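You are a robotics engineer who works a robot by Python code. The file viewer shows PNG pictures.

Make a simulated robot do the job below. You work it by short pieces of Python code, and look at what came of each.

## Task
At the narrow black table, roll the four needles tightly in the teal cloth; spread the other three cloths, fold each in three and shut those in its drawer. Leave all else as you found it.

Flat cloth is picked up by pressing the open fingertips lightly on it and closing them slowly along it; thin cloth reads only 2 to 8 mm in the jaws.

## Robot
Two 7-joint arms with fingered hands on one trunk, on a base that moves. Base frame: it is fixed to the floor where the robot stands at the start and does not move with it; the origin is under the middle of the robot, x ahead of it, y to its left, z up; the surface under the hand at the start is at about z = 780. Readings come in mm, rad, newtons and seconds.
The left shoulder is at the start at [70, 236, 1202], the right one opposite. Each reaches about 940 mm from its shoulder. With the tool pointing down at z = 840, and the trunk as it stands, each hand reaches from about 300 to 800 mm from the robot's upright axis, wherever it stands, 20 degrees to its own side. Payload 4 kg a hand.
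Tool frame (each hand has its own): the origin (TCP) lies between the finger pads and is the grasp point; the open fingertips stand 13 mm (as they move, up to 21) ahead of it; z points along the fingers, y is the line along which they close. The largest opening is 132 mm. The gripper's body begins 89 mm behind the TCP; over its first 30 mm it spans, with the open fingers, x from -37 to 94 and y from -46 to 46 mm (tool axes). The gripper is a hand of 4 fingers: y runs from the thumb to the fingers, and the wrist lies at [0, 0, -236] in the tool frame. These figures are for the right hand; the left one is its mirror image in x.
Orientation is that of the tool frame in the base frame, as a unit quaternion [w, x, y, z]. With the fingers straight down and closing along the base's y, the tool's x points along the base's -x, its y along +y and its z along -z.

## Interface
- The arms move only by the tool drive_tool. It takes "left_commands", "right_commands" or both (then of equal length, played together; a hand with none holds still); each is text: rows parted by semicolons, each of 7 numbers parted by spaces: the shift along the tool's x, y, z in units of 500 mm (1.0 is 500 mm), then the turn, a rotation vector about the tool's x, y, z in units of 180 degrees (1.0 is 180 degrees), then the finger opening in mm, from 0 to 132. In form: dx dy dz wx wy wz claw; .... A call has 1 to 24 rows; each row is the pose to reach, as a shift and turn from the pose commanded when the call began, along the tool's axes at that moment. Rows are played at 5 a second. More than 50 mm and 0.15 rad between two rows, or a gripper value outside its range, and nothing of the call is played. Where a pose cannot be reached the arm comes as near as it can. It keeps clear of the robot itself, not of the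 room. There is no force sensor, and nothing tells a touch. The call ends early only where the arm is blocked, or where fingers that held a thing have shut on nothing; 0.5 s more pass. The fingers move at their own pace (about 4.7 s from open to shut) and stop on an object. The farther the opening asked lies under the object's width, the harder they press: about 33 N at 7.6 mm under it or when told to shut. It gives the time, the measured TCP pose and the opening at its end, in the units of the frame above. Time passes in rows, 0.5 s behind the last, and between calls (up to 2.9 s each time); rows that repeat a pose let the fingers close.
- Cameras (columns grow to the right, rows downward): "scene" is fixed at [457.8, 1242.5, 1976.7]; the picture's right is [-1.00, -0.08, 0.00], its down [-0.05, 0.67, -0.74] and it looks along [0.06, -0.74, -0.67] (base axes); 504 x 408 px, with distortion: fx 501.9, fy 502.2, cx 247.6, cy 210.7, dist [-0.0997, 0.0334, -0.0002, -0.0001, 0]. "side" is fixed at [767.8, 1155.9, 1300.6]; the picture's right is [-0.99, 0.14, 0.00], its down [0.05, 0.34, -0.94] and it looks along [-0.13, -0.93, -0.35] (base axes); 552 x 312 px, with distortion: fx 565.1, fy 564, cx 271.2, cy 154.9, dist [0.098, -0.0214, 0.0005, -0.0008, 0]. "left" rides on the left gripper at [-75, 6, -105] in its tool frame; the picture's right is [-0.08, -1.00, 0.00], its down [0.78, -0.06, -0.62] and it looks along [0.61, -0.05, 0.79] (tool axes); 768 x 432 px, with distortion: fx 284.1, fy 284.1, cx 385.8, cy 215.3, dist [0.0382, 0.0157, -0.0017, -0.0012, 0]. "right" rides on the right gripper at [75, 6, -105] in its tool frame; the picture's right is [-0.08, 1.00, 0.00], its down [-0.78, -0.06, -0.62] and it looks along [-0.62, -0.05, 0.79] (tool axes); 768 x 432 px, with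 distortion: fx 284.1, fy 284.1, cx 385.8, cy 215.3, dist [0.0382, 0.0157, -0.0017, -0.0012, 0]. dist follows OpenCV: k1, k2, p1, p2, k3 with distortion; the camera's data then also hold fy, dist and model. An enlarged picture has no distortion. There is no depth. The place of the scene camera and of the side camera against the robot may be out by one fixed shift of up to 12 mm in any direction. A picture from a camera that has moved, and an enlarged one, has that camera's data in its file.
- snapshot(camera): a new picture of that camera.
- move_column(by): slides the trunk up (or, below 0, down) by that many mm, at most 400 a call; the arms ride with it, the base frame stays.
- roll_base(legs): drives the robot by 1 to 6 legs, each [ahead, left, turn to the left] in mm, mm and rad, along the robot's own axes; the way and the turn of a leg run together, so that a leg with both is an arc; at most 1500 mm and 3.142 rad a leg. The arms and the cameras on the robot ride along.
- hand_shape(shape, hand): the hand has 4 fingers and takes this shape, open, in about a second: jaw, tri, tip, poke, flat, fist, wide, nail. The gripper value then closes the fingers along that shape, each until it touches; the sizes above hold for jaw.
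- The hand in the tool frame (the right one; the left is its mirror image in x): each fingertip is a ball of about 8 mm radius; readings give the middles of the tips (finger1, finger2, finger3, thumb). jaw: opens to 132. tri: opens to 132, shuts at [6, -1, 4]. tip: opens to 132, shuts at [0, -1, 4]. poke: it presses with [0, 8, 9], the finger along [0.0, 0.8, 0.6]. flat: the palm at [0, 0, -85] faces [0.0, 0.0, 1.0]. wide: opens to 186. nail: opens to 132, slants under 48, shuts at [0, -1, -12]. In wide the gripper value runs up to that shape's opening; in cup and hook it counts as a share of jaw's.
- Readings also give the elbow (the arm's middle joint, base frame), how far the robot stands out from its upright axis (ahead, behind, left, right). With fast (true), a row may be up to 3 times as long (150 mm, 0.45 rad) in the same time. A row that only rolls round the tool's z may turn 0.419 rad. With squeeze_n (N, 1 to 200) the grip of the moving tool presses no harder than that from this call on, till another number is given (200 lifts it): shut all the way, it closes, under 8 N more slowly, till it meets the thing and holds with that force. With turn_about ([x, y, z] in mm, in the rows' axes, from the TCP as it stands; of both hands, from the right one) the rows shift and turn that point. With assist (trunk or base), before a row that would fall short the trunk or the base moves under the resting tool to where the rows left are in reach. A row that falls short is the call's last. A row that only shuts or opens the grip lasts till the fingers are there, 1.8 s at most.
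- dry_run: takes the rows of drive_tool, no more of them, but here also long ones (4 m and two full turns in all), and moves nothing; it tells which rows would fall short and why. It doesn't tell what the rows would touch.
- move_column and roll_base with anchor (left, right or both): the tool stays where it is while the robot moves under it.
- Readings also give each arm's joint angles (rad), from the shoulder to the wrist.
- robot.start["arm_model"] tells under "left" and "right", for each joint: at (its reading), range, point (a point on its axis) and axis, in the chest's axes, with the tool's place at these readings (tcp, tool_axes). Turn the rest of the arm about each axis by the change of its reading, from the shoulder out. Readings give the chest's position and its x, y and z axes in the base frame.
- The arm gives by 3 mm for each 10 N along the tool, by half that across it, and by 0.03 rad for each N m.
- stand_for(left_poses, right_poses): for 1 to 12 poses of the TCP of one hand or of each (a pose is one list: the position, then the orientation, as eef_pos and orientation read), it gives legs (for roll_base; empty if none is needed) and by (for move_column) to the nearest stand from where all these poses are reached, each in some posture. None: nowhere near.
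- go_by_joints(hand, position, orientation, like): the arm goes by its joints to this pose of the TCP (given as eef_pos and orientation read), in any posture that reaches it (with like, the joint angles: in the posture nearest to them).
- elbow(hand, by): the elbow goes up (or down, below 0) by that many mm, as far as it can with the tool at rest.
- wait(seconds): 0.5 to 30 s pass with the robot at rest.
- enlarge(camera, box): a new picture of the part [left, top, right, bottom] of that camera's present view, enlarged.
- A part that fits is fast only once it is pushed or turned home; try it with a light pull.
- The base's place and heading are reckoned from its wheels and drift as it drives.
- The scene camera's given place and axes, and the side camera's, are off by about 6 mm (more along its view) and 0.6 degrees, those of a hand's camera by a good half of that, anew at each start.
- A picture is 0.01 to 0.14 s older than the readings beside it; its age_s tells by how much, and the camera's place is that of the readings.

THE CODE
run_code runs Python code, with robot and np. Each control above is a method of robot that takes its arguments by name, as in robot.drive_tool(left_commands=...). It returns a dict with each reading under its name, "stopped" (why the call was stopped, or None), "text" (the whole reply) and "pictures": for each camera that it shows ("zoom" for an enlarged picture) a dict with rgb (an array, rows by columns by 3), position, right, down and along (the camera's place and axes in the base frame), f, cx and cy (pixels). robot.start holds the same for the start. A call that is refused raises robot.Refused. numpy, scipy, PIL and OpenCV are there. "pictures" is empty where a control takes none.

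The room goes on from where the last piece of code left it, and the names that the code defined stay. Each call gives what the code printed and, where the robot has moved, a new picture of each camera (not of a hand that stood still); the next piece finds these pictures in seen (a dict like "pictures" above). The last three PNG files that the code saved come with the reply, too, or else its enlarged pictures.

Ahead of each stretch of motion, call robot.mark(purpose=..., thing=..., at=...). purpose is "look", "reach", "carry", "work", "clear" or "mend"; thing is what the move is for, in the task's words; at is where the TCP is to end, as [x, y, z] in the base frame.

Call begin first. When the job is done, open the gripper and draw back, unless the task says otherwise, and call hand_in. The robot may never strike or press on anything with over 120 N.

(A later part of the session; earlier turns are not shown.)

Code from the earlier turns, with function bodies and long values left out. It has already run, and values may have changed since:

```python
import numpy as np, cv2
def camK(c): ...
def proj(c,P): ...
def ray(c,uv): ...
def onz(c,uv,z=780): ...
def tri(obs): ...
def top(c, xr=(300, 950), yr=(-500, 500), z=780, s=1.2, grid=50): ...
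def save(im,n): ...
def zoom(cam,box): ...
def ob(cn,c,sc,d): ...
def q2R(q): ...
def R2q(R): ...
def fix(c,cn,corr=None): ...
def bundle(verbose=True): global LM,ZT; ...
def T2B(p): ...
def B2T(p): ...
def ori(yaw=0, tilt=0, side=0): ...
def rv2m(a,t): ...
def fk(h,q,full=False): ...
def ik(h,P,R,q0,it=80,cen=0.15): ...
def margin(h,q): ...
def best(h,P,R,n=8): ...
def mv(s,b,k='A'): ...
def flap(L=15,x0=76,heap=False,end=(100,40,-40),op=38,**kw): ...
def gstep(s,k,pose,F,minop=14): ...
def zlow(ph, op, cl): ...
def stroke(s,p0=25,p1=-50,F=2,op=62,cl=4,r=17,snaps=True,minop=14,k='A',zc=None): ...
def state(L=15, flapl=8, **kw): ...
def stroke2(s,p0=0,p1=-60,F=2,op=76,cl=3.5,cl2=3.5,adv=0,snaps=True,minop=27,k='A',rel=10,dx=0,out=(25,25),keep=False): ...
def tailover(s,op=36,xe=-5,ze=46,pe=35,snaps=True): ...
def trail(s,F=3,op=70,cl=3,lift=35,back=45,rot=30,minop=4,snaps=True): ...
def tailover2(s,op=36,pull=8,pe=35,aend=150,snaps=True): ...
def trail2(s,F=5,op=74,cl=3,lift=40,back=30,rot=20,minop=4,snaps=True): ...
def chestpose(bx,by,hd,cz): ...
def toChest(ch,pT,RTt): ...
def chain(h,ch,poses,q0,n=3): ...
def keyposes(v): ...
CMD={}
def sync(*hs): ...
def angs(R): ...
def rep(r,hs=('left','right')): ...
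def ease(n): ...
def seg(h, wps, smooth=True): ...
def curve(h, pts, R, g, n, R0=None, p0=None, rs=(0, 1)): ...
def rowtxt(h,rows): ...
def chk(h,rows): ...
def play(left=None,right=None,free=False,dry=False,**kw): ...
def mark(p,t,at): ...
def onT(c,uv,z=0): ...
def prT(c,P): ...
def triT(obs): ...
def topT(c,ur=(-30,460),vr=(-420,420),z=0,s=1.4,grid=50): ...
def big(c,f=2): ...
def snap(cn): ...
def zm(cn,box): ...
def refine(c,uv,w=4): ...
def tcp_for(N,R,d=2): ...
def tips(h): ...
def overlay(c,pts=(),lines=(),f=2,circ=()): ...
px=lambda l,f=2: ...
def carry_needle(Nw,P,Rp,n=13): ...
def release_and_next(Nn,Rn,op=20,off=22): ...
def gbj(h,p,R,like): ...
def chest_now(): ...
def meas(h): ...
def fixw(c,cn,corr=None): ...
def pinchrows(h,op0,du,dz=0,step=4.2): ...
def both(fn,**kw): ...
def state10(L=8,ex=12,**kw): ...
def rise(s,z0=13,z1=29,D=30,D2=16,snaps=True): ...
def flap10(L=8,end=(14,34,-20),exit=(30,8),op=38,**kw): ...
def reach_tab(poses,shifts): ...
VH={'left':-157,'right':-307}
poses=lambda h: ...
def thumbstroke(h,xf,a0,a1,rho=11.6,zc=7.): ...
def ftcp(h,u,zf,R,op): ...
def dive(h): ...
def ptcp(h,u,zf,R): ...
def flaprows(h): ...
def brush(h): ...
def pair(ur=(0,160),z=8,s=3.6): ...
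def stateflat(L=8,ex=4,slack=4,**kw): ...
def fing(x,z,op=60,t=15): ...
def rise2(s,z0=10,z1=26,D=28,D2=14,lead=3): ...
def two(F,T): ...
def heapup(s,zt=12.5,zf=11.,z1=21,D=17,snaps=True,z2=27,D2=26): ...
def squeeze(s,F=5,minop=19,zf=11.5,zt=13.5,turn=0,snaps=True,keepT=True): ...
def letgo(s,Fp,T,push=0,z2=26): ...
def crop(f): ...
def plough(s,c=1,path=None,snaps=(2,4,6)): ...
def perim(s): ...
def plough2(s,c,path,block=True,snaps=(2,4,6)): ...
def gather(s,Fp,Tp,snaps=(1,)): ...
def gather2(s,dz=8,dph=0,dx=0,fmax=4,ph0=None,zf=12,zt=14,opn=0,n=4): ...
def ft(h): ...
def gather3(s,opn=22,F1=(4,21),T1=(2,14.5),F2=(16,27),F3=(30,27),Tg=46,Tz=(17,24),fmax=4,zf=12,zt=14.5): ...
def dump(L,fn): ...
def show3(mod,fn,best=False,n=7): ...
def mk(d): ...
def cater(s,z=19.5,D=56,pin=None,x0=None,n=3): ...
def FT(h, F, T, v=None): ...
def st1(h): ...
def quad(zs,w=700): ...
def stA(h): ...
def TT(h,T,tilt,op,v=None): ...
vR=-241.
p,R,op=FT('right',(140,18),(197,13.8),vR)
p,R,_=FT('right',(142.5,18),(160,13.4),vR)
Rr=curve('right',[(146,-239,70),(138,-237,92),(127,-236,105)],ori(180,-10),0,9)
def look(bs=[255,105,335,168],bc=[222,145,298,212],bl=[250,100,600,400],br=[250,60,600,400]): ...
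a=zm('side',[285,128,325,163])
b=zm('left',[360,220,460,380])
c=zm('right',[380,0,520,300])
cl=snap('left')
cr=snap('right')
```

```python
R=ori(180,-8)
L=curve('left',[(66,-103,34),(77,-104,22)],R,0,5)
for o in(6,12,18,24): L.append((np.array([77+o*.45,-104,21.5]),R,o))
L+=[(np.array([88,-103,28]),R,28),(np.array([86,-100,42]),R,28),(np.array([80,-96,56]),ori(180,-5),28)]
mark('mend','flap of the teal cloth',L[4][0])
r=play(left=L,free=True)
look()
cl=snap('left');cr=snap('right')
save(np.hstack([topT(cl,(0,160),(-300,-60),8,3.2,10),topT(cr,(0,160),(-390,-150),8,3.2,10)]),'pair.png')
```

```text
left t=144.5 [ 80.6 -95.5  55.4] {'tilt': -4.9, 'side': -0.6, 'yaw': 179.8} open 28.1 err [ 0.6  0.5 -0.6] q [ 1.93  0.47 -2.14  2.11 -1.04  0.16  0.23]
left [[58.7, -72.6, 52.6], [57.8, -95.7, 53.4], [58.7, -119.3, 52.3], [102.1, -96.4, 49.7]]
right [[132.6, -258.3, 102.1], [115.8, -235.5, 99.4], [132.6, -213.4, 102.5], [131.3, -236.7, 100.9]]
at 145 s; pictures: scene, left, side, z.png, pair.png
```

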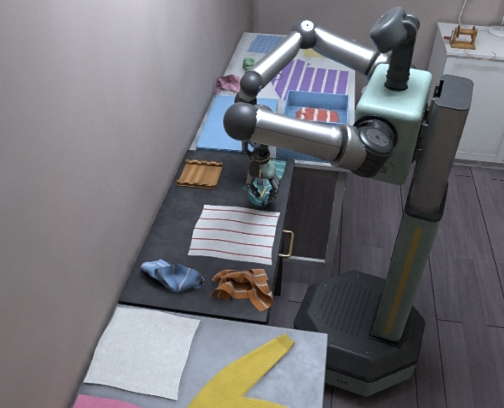

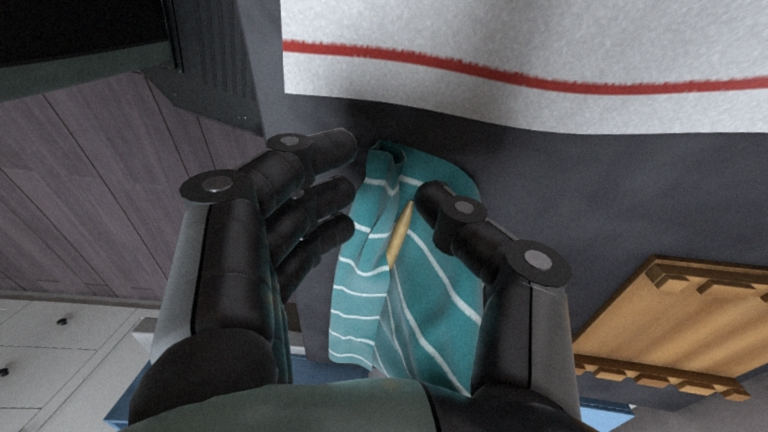

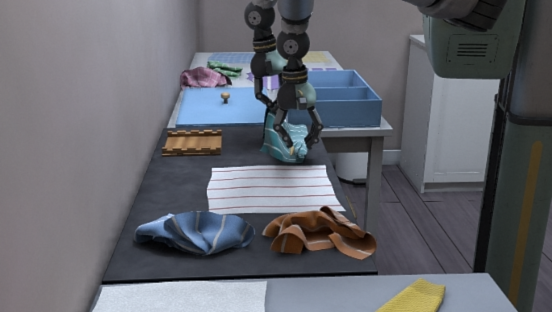

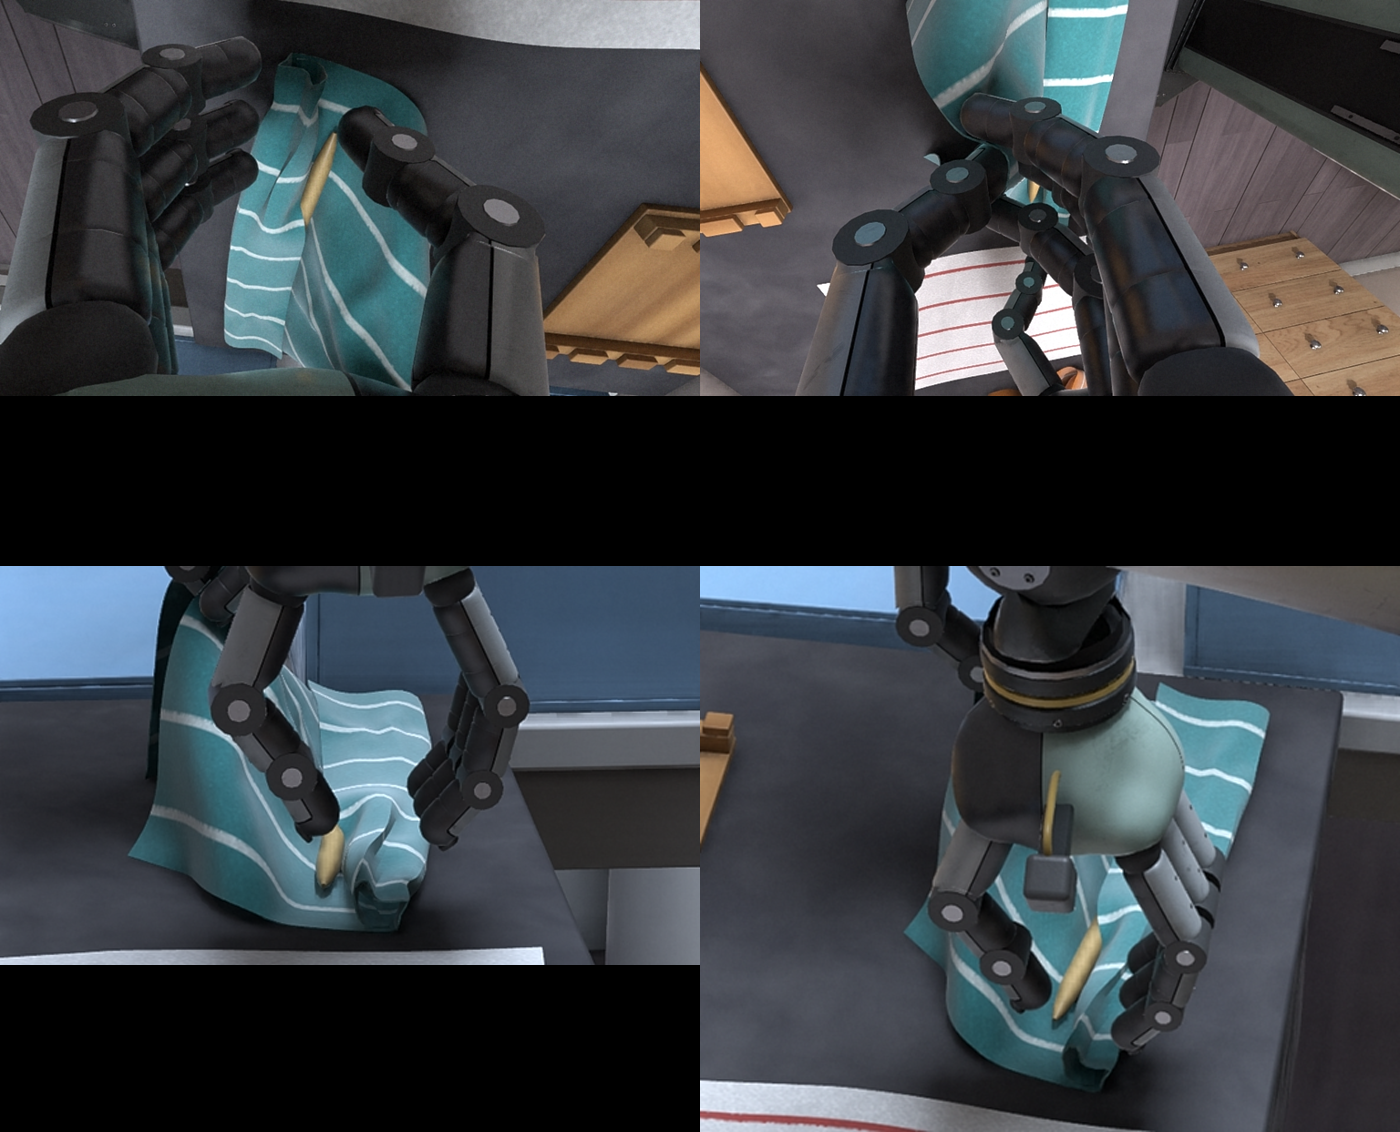

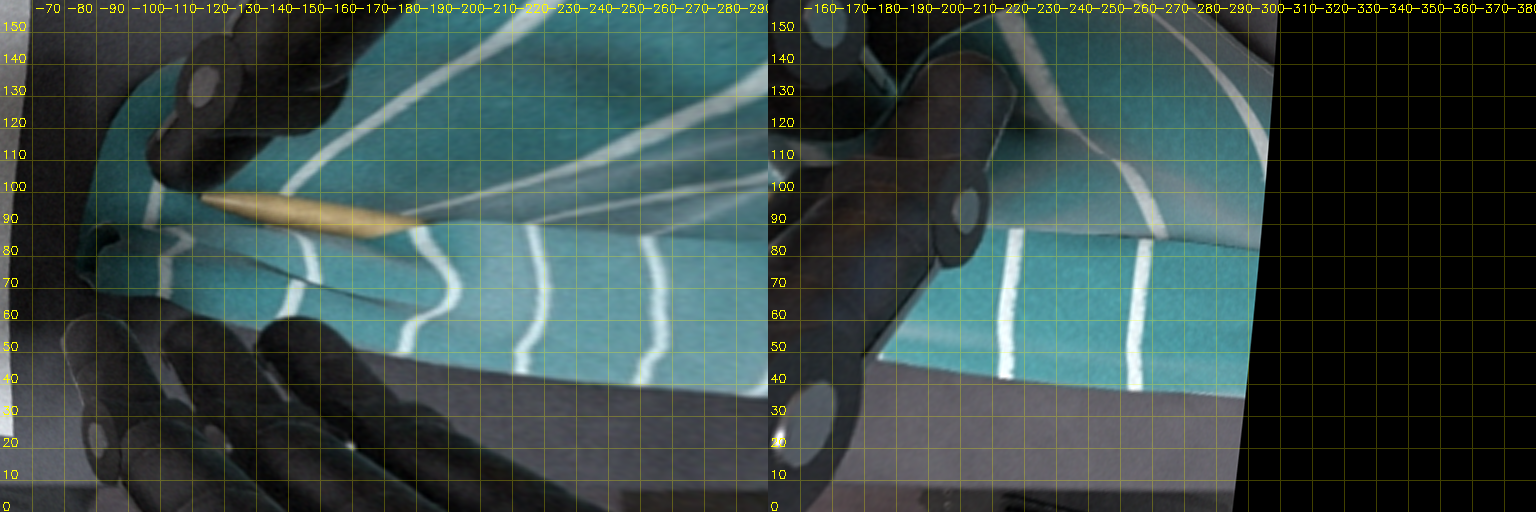

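```python
a=zm('side',[286,140,312,164]);b=zm('scene',[250,186,274,209]);c=zm('left',[330,130,450,290])
save(big(a,2),'a.png');save(big(b,2),'b.png');save(big(c,2),'c.png')
```

```text
at 145 s; pictures: a.png, b.png, c.png
```

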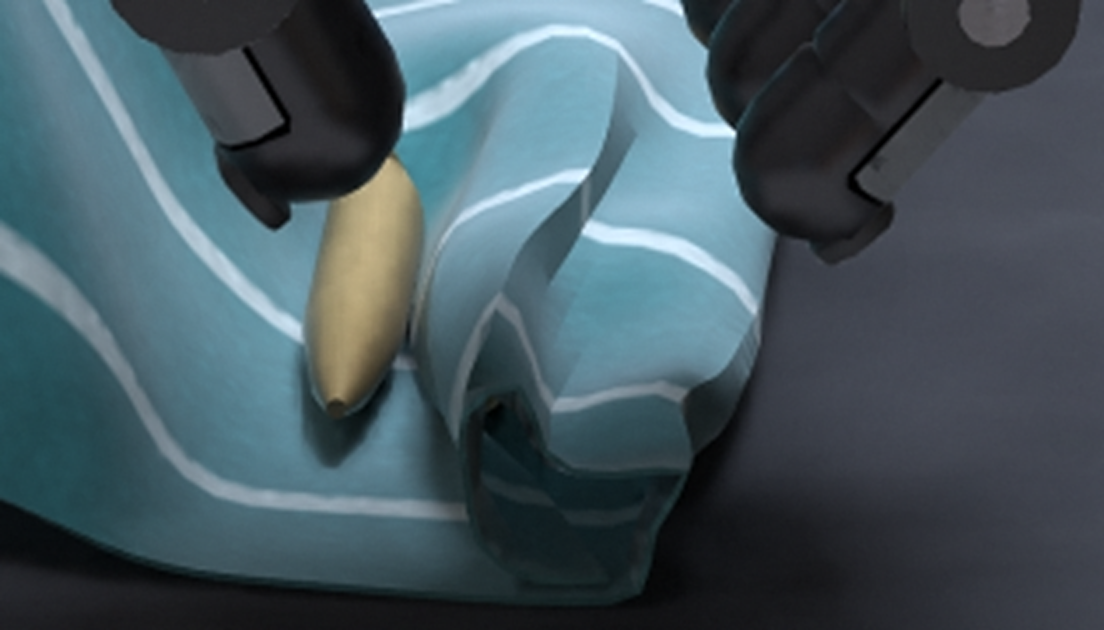

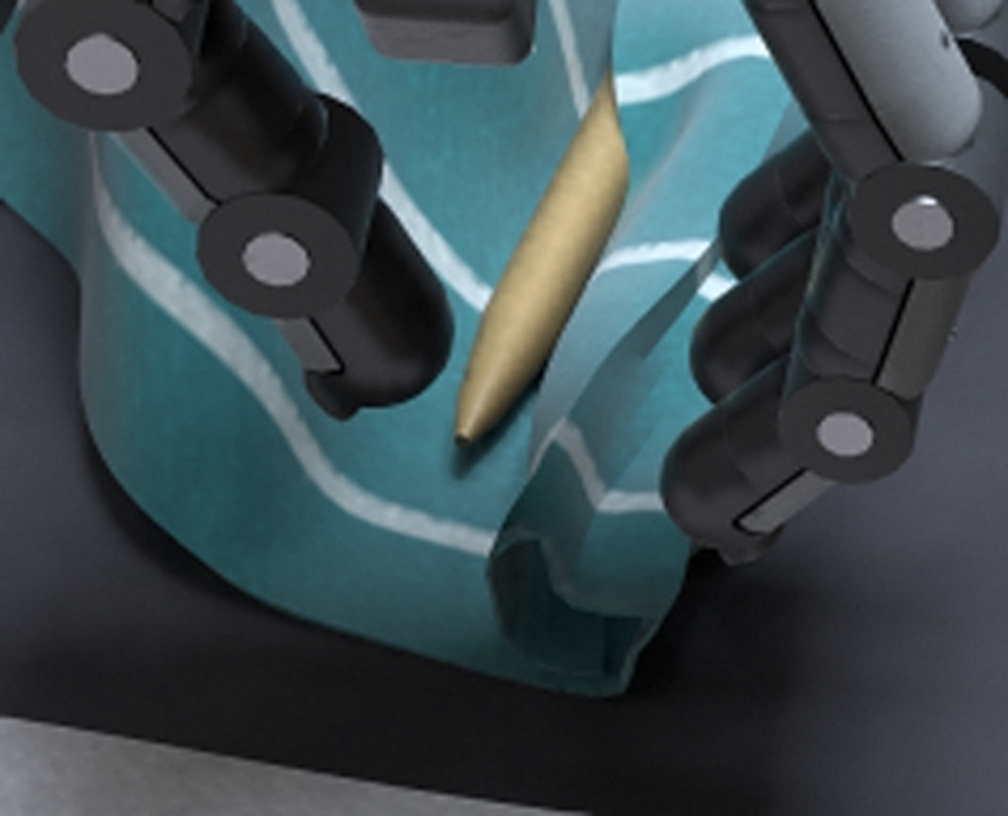

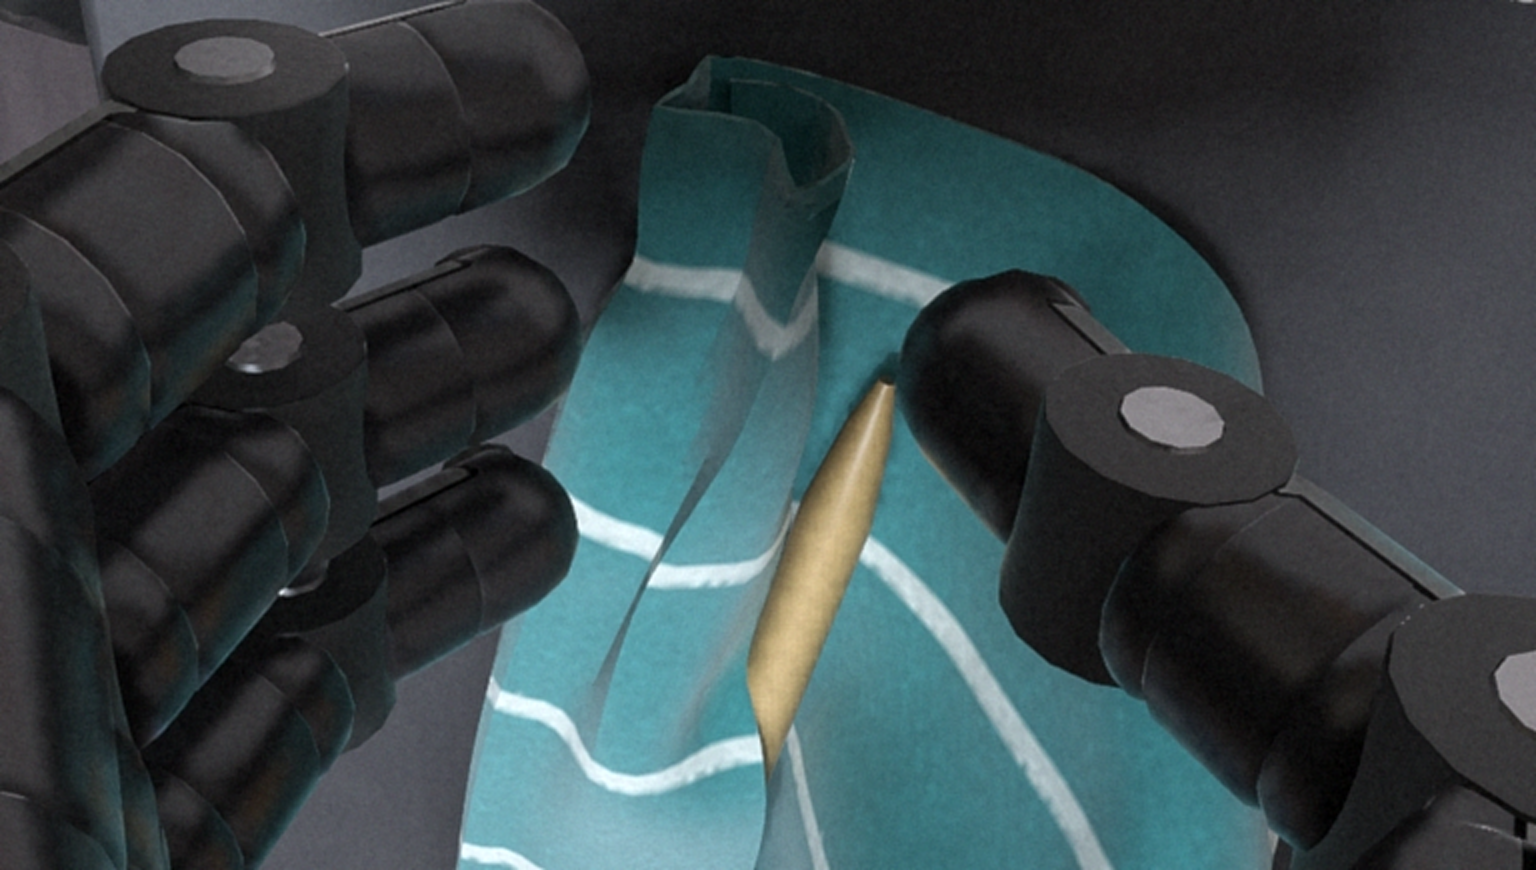

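```python
h2=lambda p:np.array(p)/2
for n,o in(('edge crest',[(a,(505,398)),(b,(525,535)),(c,(800,187))]),('c1',[(a,(500,298)),(b,(562,425)),(c,(778,352))]),('c2',[(a,(585,177)),(c,(655,578))]),('c3',[(a,(570,32)),(c,(635,788))]),('tip',[(a,(336,407)),(b,(463,438)),(c,(885,383))]),('valley1',[(a,(555,405)),(b,(600,505)),(c,(738,290))]),('rear1',[(a,(685,393)),(c,(632,272))]),('base1',[(a,(465,512)),(b,(490,543)),(c,(822,255))]),('rear2',[(a,(757,310)),(c,(570,503))]),('hem3',[(b,(620,90)),(c,(760,745))])):
    print(n,triT([(k,h2(p)) for k,p in o]))
```

```text
edge crest (array([ 85. , -91.9,  21.6]), [0.7, 1.5, 1.1])
c1 (array([  83.8, -110.1,   24.3]), [0.4, 1.5, 1.7])
c2 (array([  72.7, -144.3,   23.7]), [0.9, 0.9])
c3 (array([  71.1, -180.6,   26. ]), [1.7, 1.7])
tip (array([  97.5, -123.5,    8.8]), [0.5, 1.6, 1.3])
valley1 (array([  78.7, -109.4,   13.5]), [0.5, 1.1, 1.5])
rear1 (array([  67.3, -107. ,   15.3]), [1.1, 1.1])
base1 (array([  88.9, -108.8,    4.6]), [2.7, 2.6, 0.4])
rear2 (array([  57.6, -147.2,    8.5]), [3.1, 3.1])
hem3 (array([  88.3, -194.5,    6.6]), [2.2, 2.2])
at 145 s; pictures: none, as the robot has not moved
```

```python
vL=-112.
p,R,op=FT('left',(58,21.5),(101,20),vL)
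L=curve('left',[p+[0,2,14],p],R,op,5)
for f,t in((62,99.5),(66,98.5),(70,97)): L.append(FT('left',(f,21),(t,19.5),vL))
p,R,_=FT('left',(75.5,20.5),(93.5,19.3),vL);L+=[(p+[-.5,0,0],R,4),(p,R,0),(p,R,0),(p,R,0)]
R2=ori(180,12)
L+=curve('left',[p+[-3,-1,10],p+[2,-3,22],p+[10,-4,27]],R2,0,7,R0=R,p0=p)
pR,RR=CMD['right']
Rr=[(pR,RR,0)]*12+curve('right',[pR+[12,-4,-9]],RR,0,7)
mark('mend','flap of the teal cloth',L[-1][0])
play(left=L,right=Rr,dry=True)
r=play(left=L,right=Rr)
look([270,118,330,168],[235,160,298,212],[280,120,520,340])
```

```text
{'left': array([8.414, 0.047]), 'right': array([2.761, 0.   ])} 19
every row is in reach
left fingertips at the last pose, as now bent (base frame): [[507.0, -117.0, 839.0], [505.0, -140.0, 839.0], [503.0, -163.0, 839.0], [549.0, -143.0, 850.0]]
right fingertips at the last pose, as now bent (base frame): [[566.0, -292.0, 892.0], [552.0, -267.0, 889.0], [570.0, -246.0, 892.0], [567.0, -269.0, 890.0]]
left t=149.3 [  93.9 -116.8   52.5] {'tilt': 12.0, 'side': 0.4, 'yaw': -180.0} open 1.4 err [-0.2 -0.8  1. ] q [ 1.95  0.31 -2.15  2.21 -1.1  -0.15  0.47]
right t=149.3 [ 138.3 -240.7   96.3] {'tilt': -10.1, 'side': 0.0, 'yaw': -179.7} open 0.0 err [-0.7 -0.7  0.3] q [ 1.88  0.08 -2.01  1.48 -1.26  0.49 -0.44]
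left [[92.4, -94.0, 50.2], [82.1, -117.1, 45.6], [93.6, -140.0, 50.4], [99.6, -116.7, 52.9]]
right [[143.8, -263.0, 92.7], [127.0, -240.1, 90.0], [143.8, -218.1, 93.1], [142.6, -241.4, 91.5]]
at 150 s; pictures: scene, right, left, side, z.png
```

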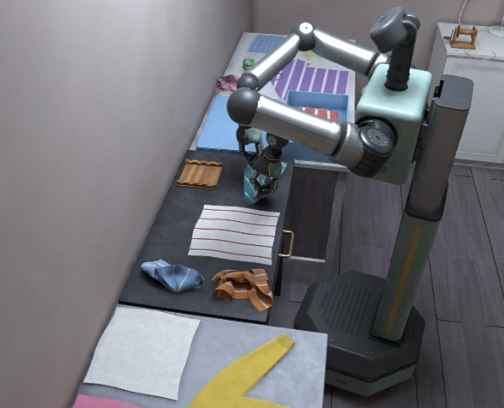

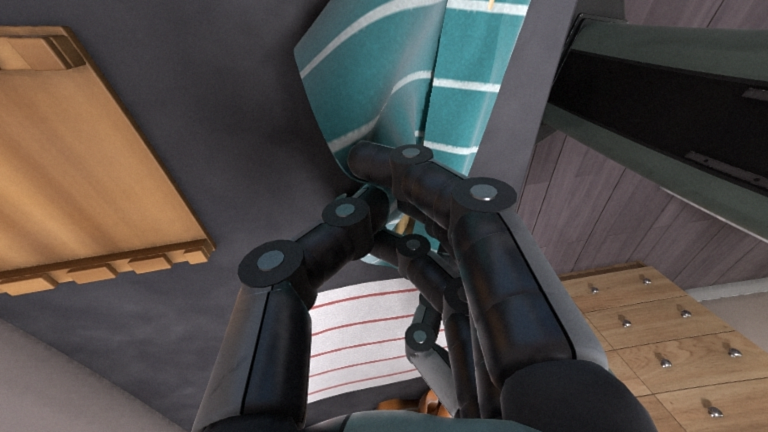

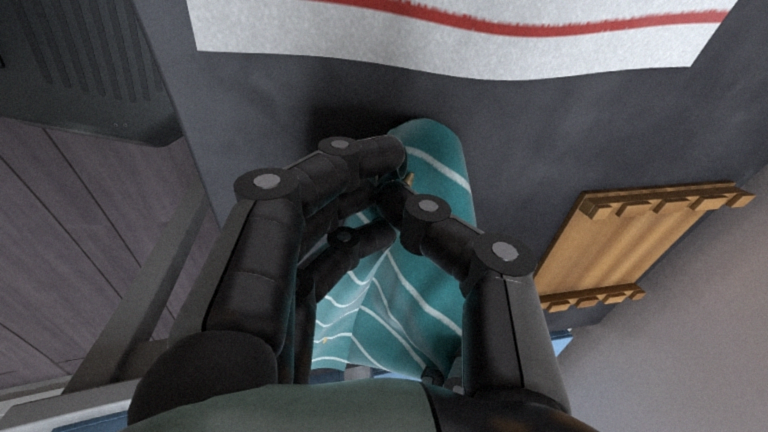

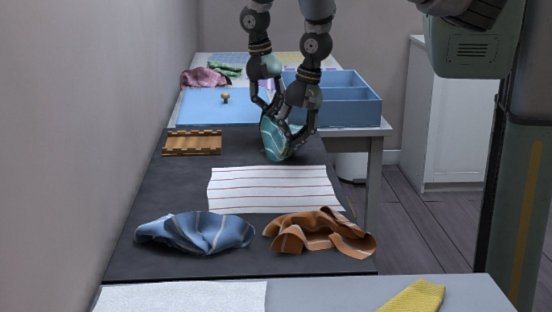

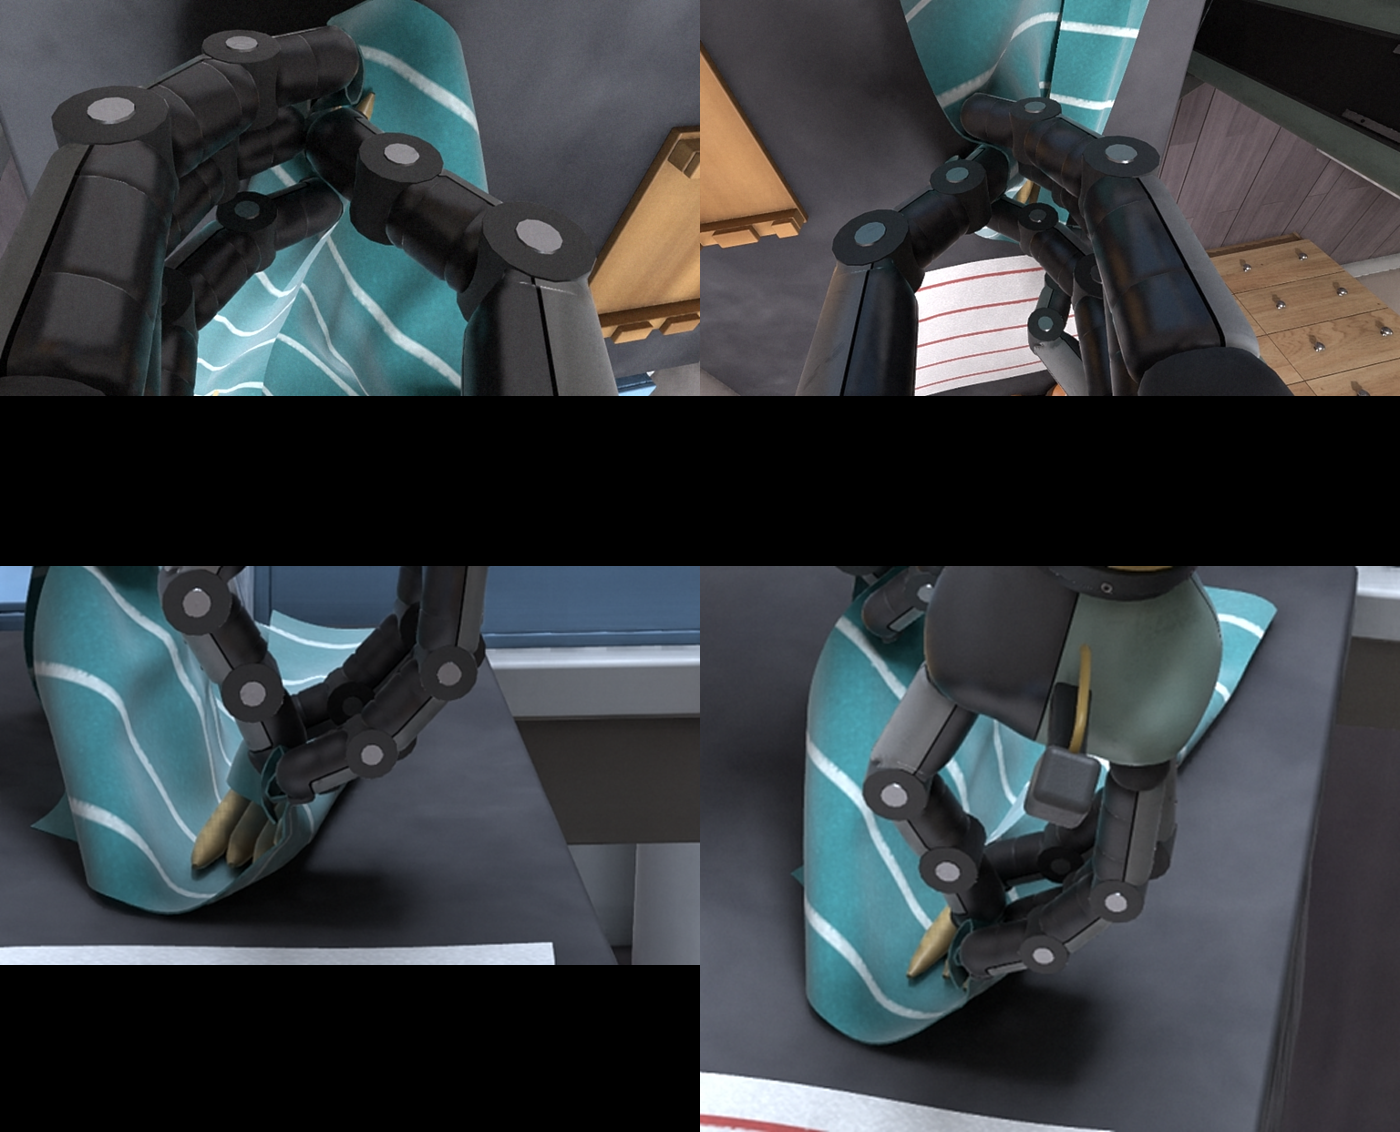

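```python
a=zm('side',[278,134,310,164]);b=zm('scene',[244,182,272,209]);c=zm('right',[370,190,450,270])
save(big(a,2),'a.png');save(big(b,2),'b.png');save(quad([c,zm('left',[330,210,440,380])]),'c.png')
```

```text
at 150 s; pictures: a.png, b.png, c.png
```

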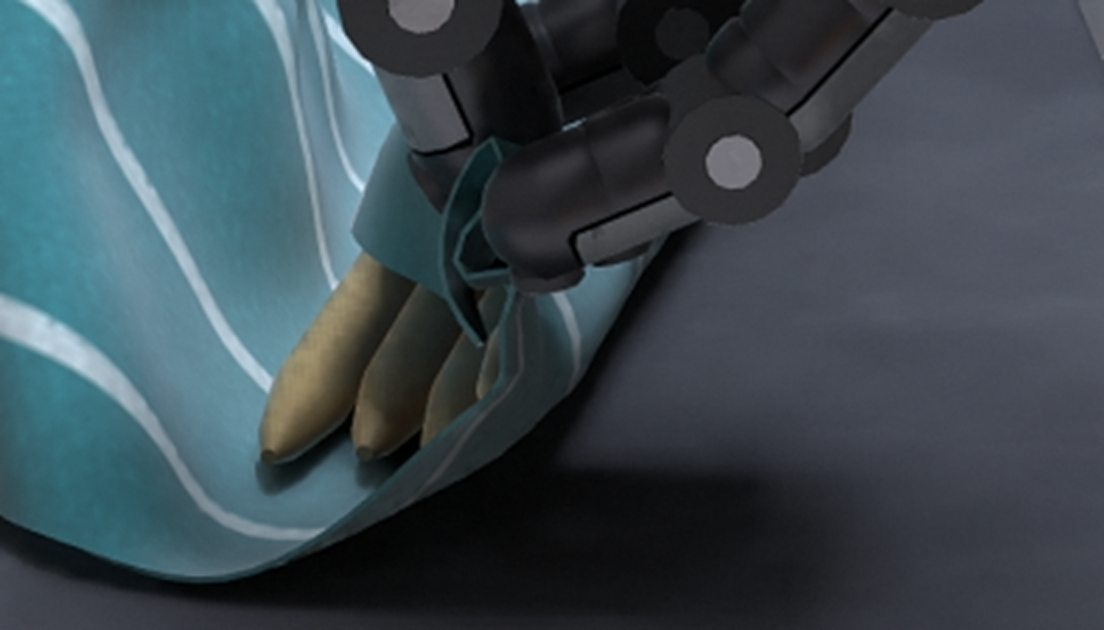

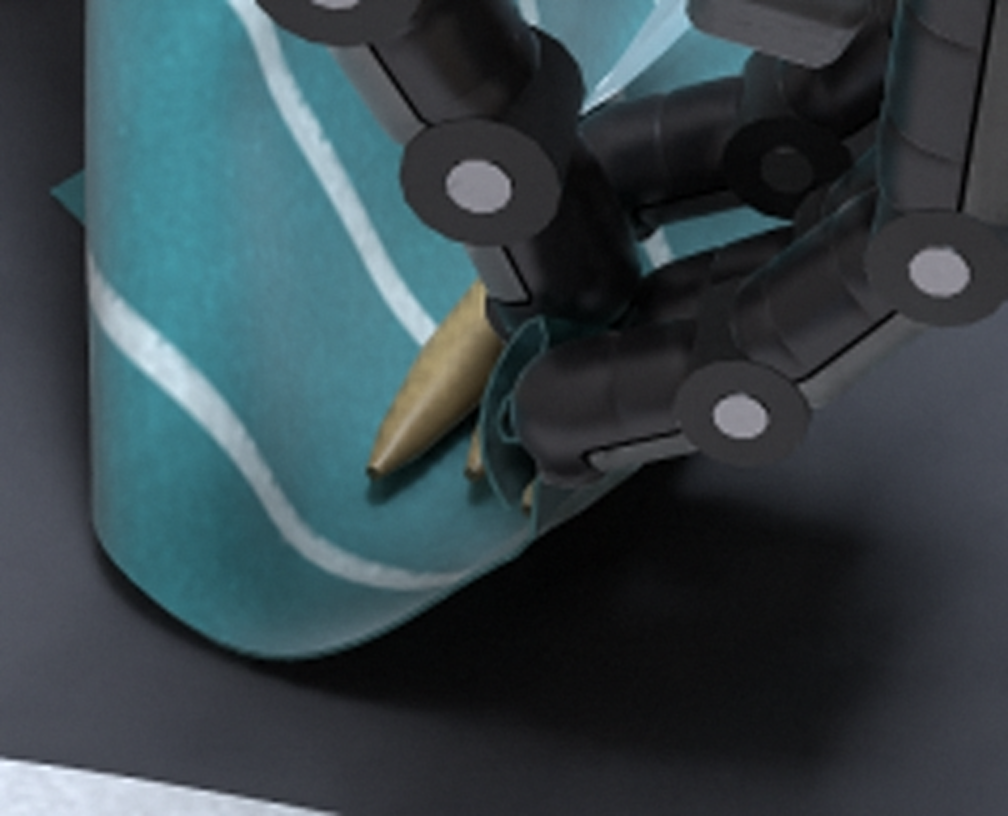

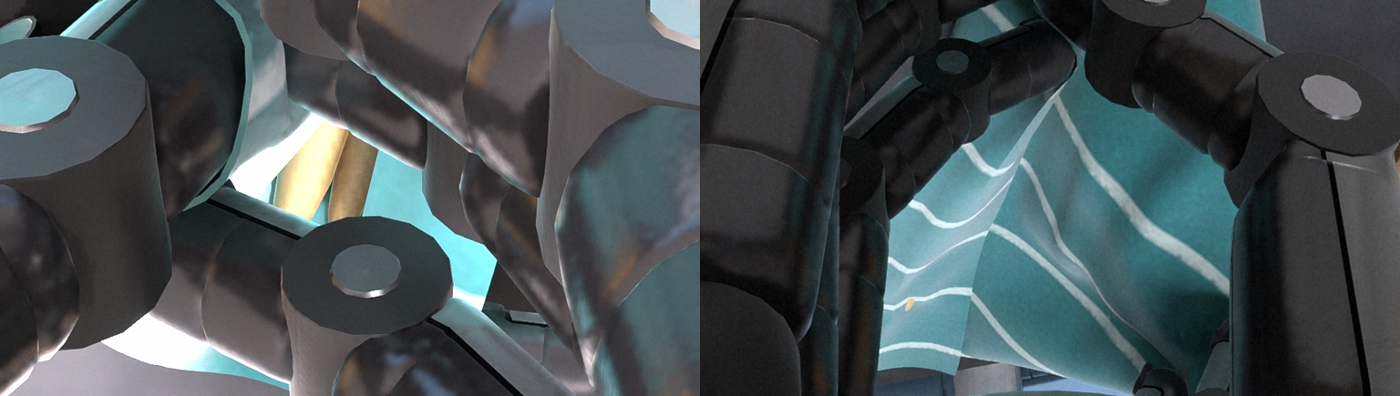

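```python
for n,o in(('tip4',[(a,(268,457)),(b,(373,472))]),('tip3',[(a,(362,453)),(b,(472,472))]),('corner',[(a,(481,343)),(b,(524,510))]),('edge crest',[(a,(496,140)),(b,(541,320))]),('bottom',[(a,(200,580)),(b,(290,658))])):
    print(n,triT([(k,h2(p)) for k,p in o]))
for z in(22,26,30,34): print(z,onT(a,h2((353,237)),z))
cr=snap('right');cl=snap('left');sc=zm('scene',[232,152,292,212])
save(np.hstack([topT(cr,(0,170),(-390,-150),8,3.,10),topT(cl,(0,170),(-390,-60),8,3.,10)[:,300:]]),'pair.png');save(big(sc,2),'b.png')
```

```text
tip4 (array([ 122.9, -129.3,    6. ]), [0.0, 0.0])
tip3 (array([ 111.2, -132.5,    5. ]), [0.1, 0.1])
corner (array([100. , -95.5,  32. ]), [0.7, 0.7])
edge crest (array([  98.6, -102.9,   54.8]), [0.1, 0.1])
bottom (array([ 130.7, -102.4,   -0.3]), [2.4, 2.4])
22 [[ 110.171 -162.259   22.   ]]
26 [[ 111.102 -151.029   26.   ]]
30 [[ 112.034 -139.8     30.   ]]
34 [[ 112.966 -128.571   34.   ]]
at 150 s; pictures: pair.png, b.png
```

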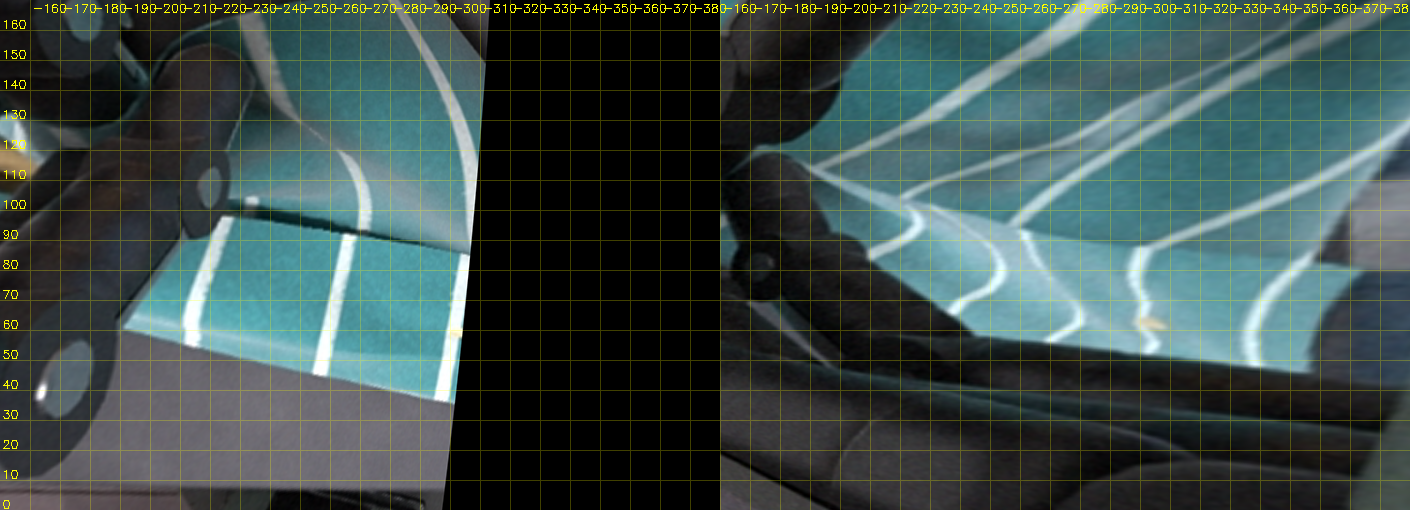

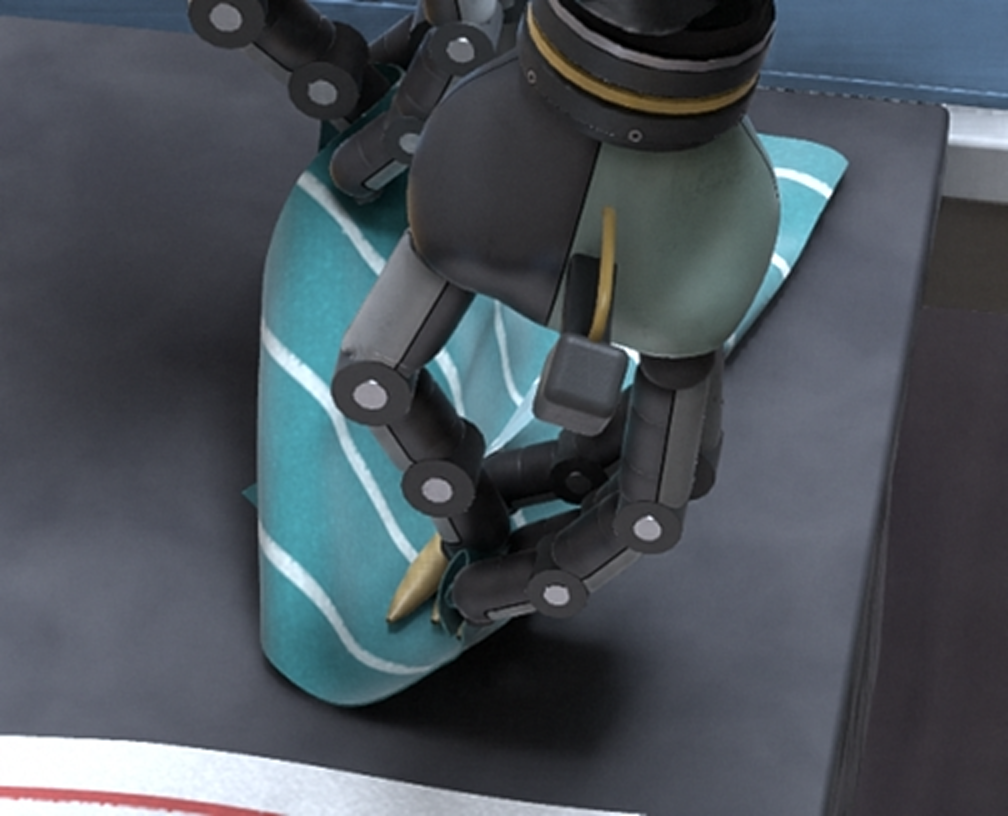

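```python
L=curve('left',[(106,-119,50),(117,-121,43),(124,-122,32)],ori(180,14),0,8)
mark('work','flap of the teal cloth over the needles',L[-1][0])
play(left=L,dry=True)
r=play(left=L)
a=zm('side',[268,134,304,166]);b=zm('scene',[238,180,268,209])
save(quad([a,b,zm('left',[300,100,480,380]),zm('right',[340,60,520,300])]),'z.png')
```

```text
{'left': array([6.071, 0.004])} 8
every row is in reach
left fingertips at the last pose, as now bent (base frame): [[556.0, -127.0, 827.0], [545.0, -149.0, 821.0], [554.0, -173.0, 826.0], [560.0, -150.0, 829.0]]
left t=151.5 [ 123.2 -121.5   32.1] {'tilt': 13.8, 'side': 0.4, 'yaw': 179.9} open 1.1 err [-0.8  0.5  0.1] q [ 1.9   0.3  -2.18  2.11 -1.08 -0.2   0.39]
at 151 s; pictures: scene, left, side, z.png
```

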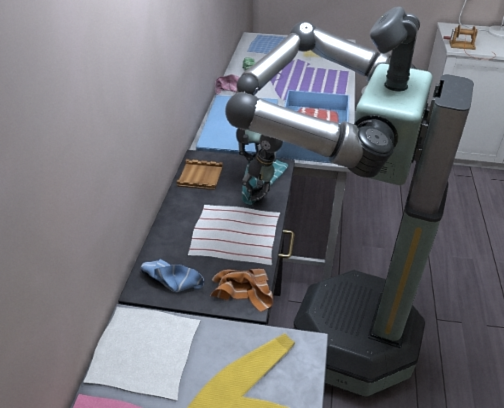

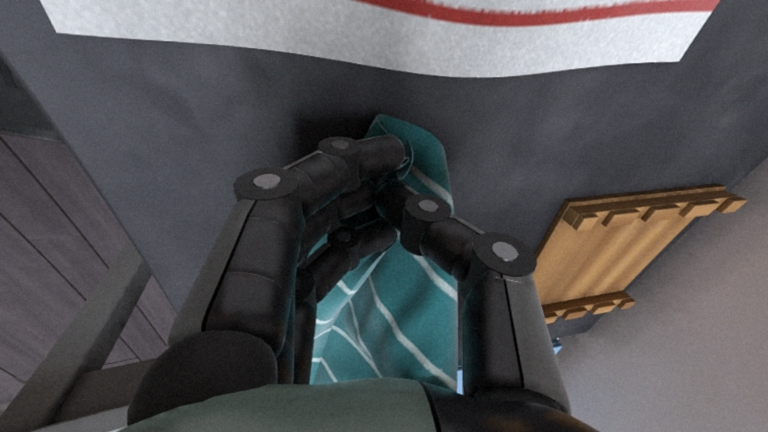

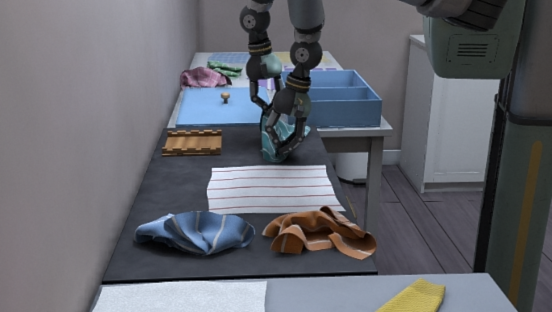

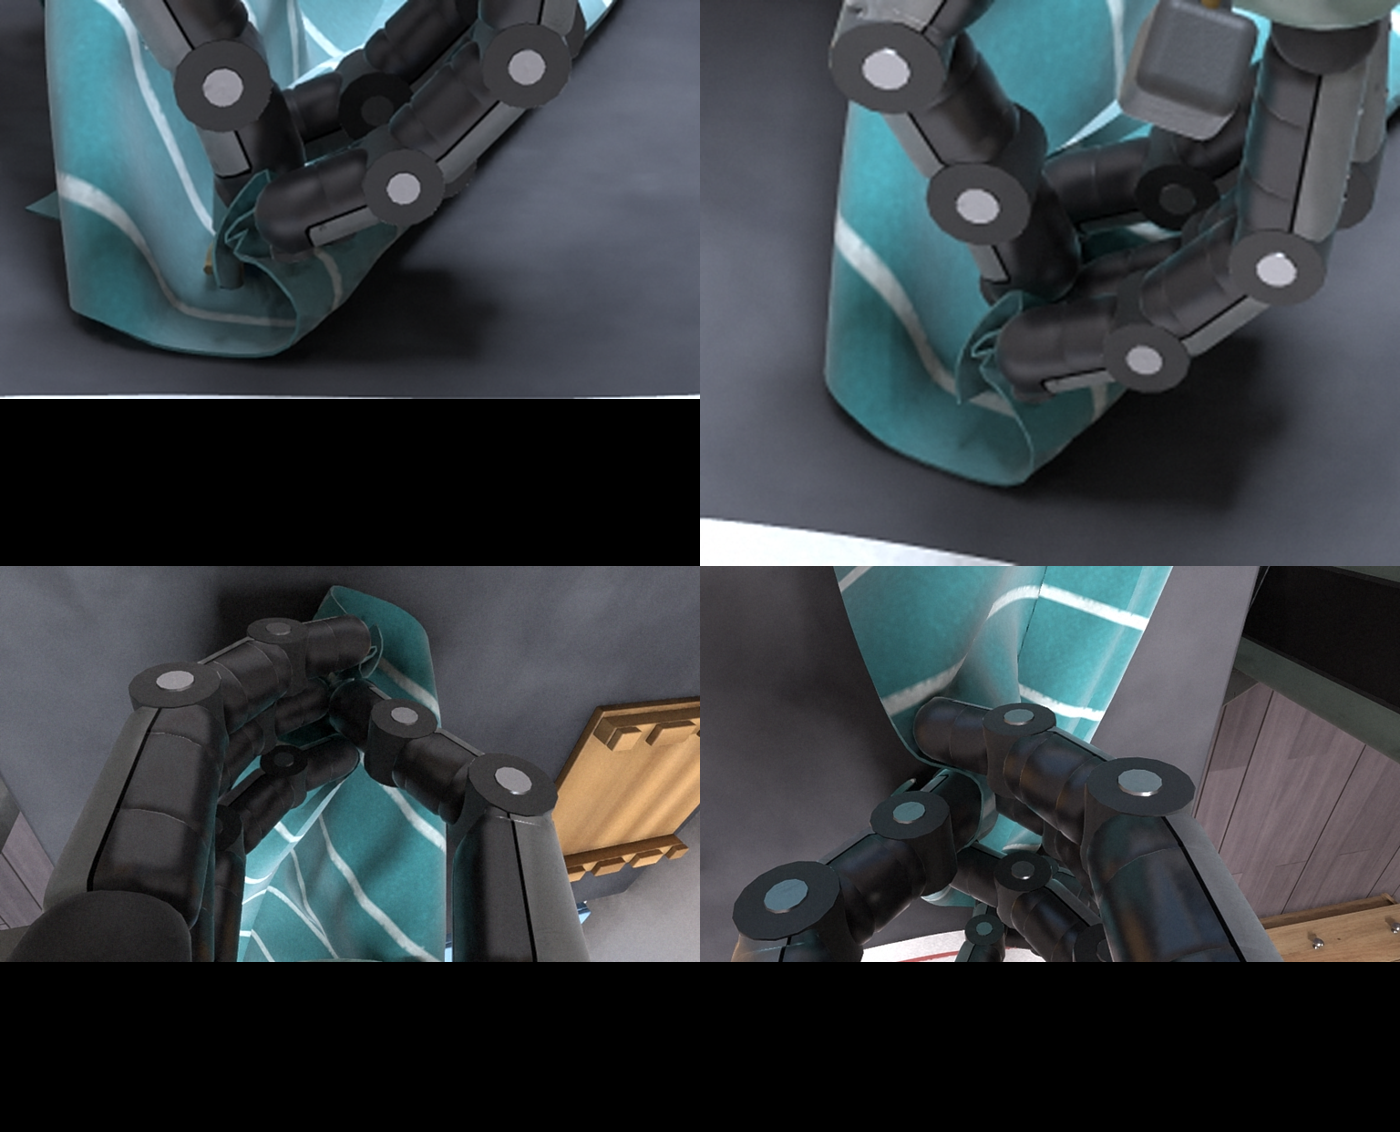

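```python
a=zm('side',[272,146,294,164]);b=zm('scene',[244,190,264,208])
save(big(a,2),'a.png');save(big(b,2),'b.png')
cr=snap('right');cl=snap('left')
save(np.hstack([topT(cr,(0,190),(-390,-120),8,3.,10),topT(cl,(0,190),(-390,-60),8,3.,10)[:,:800]]),'pair.png')
```

```text
at 151 s; pictures: a.png, b.png, pair.png
```

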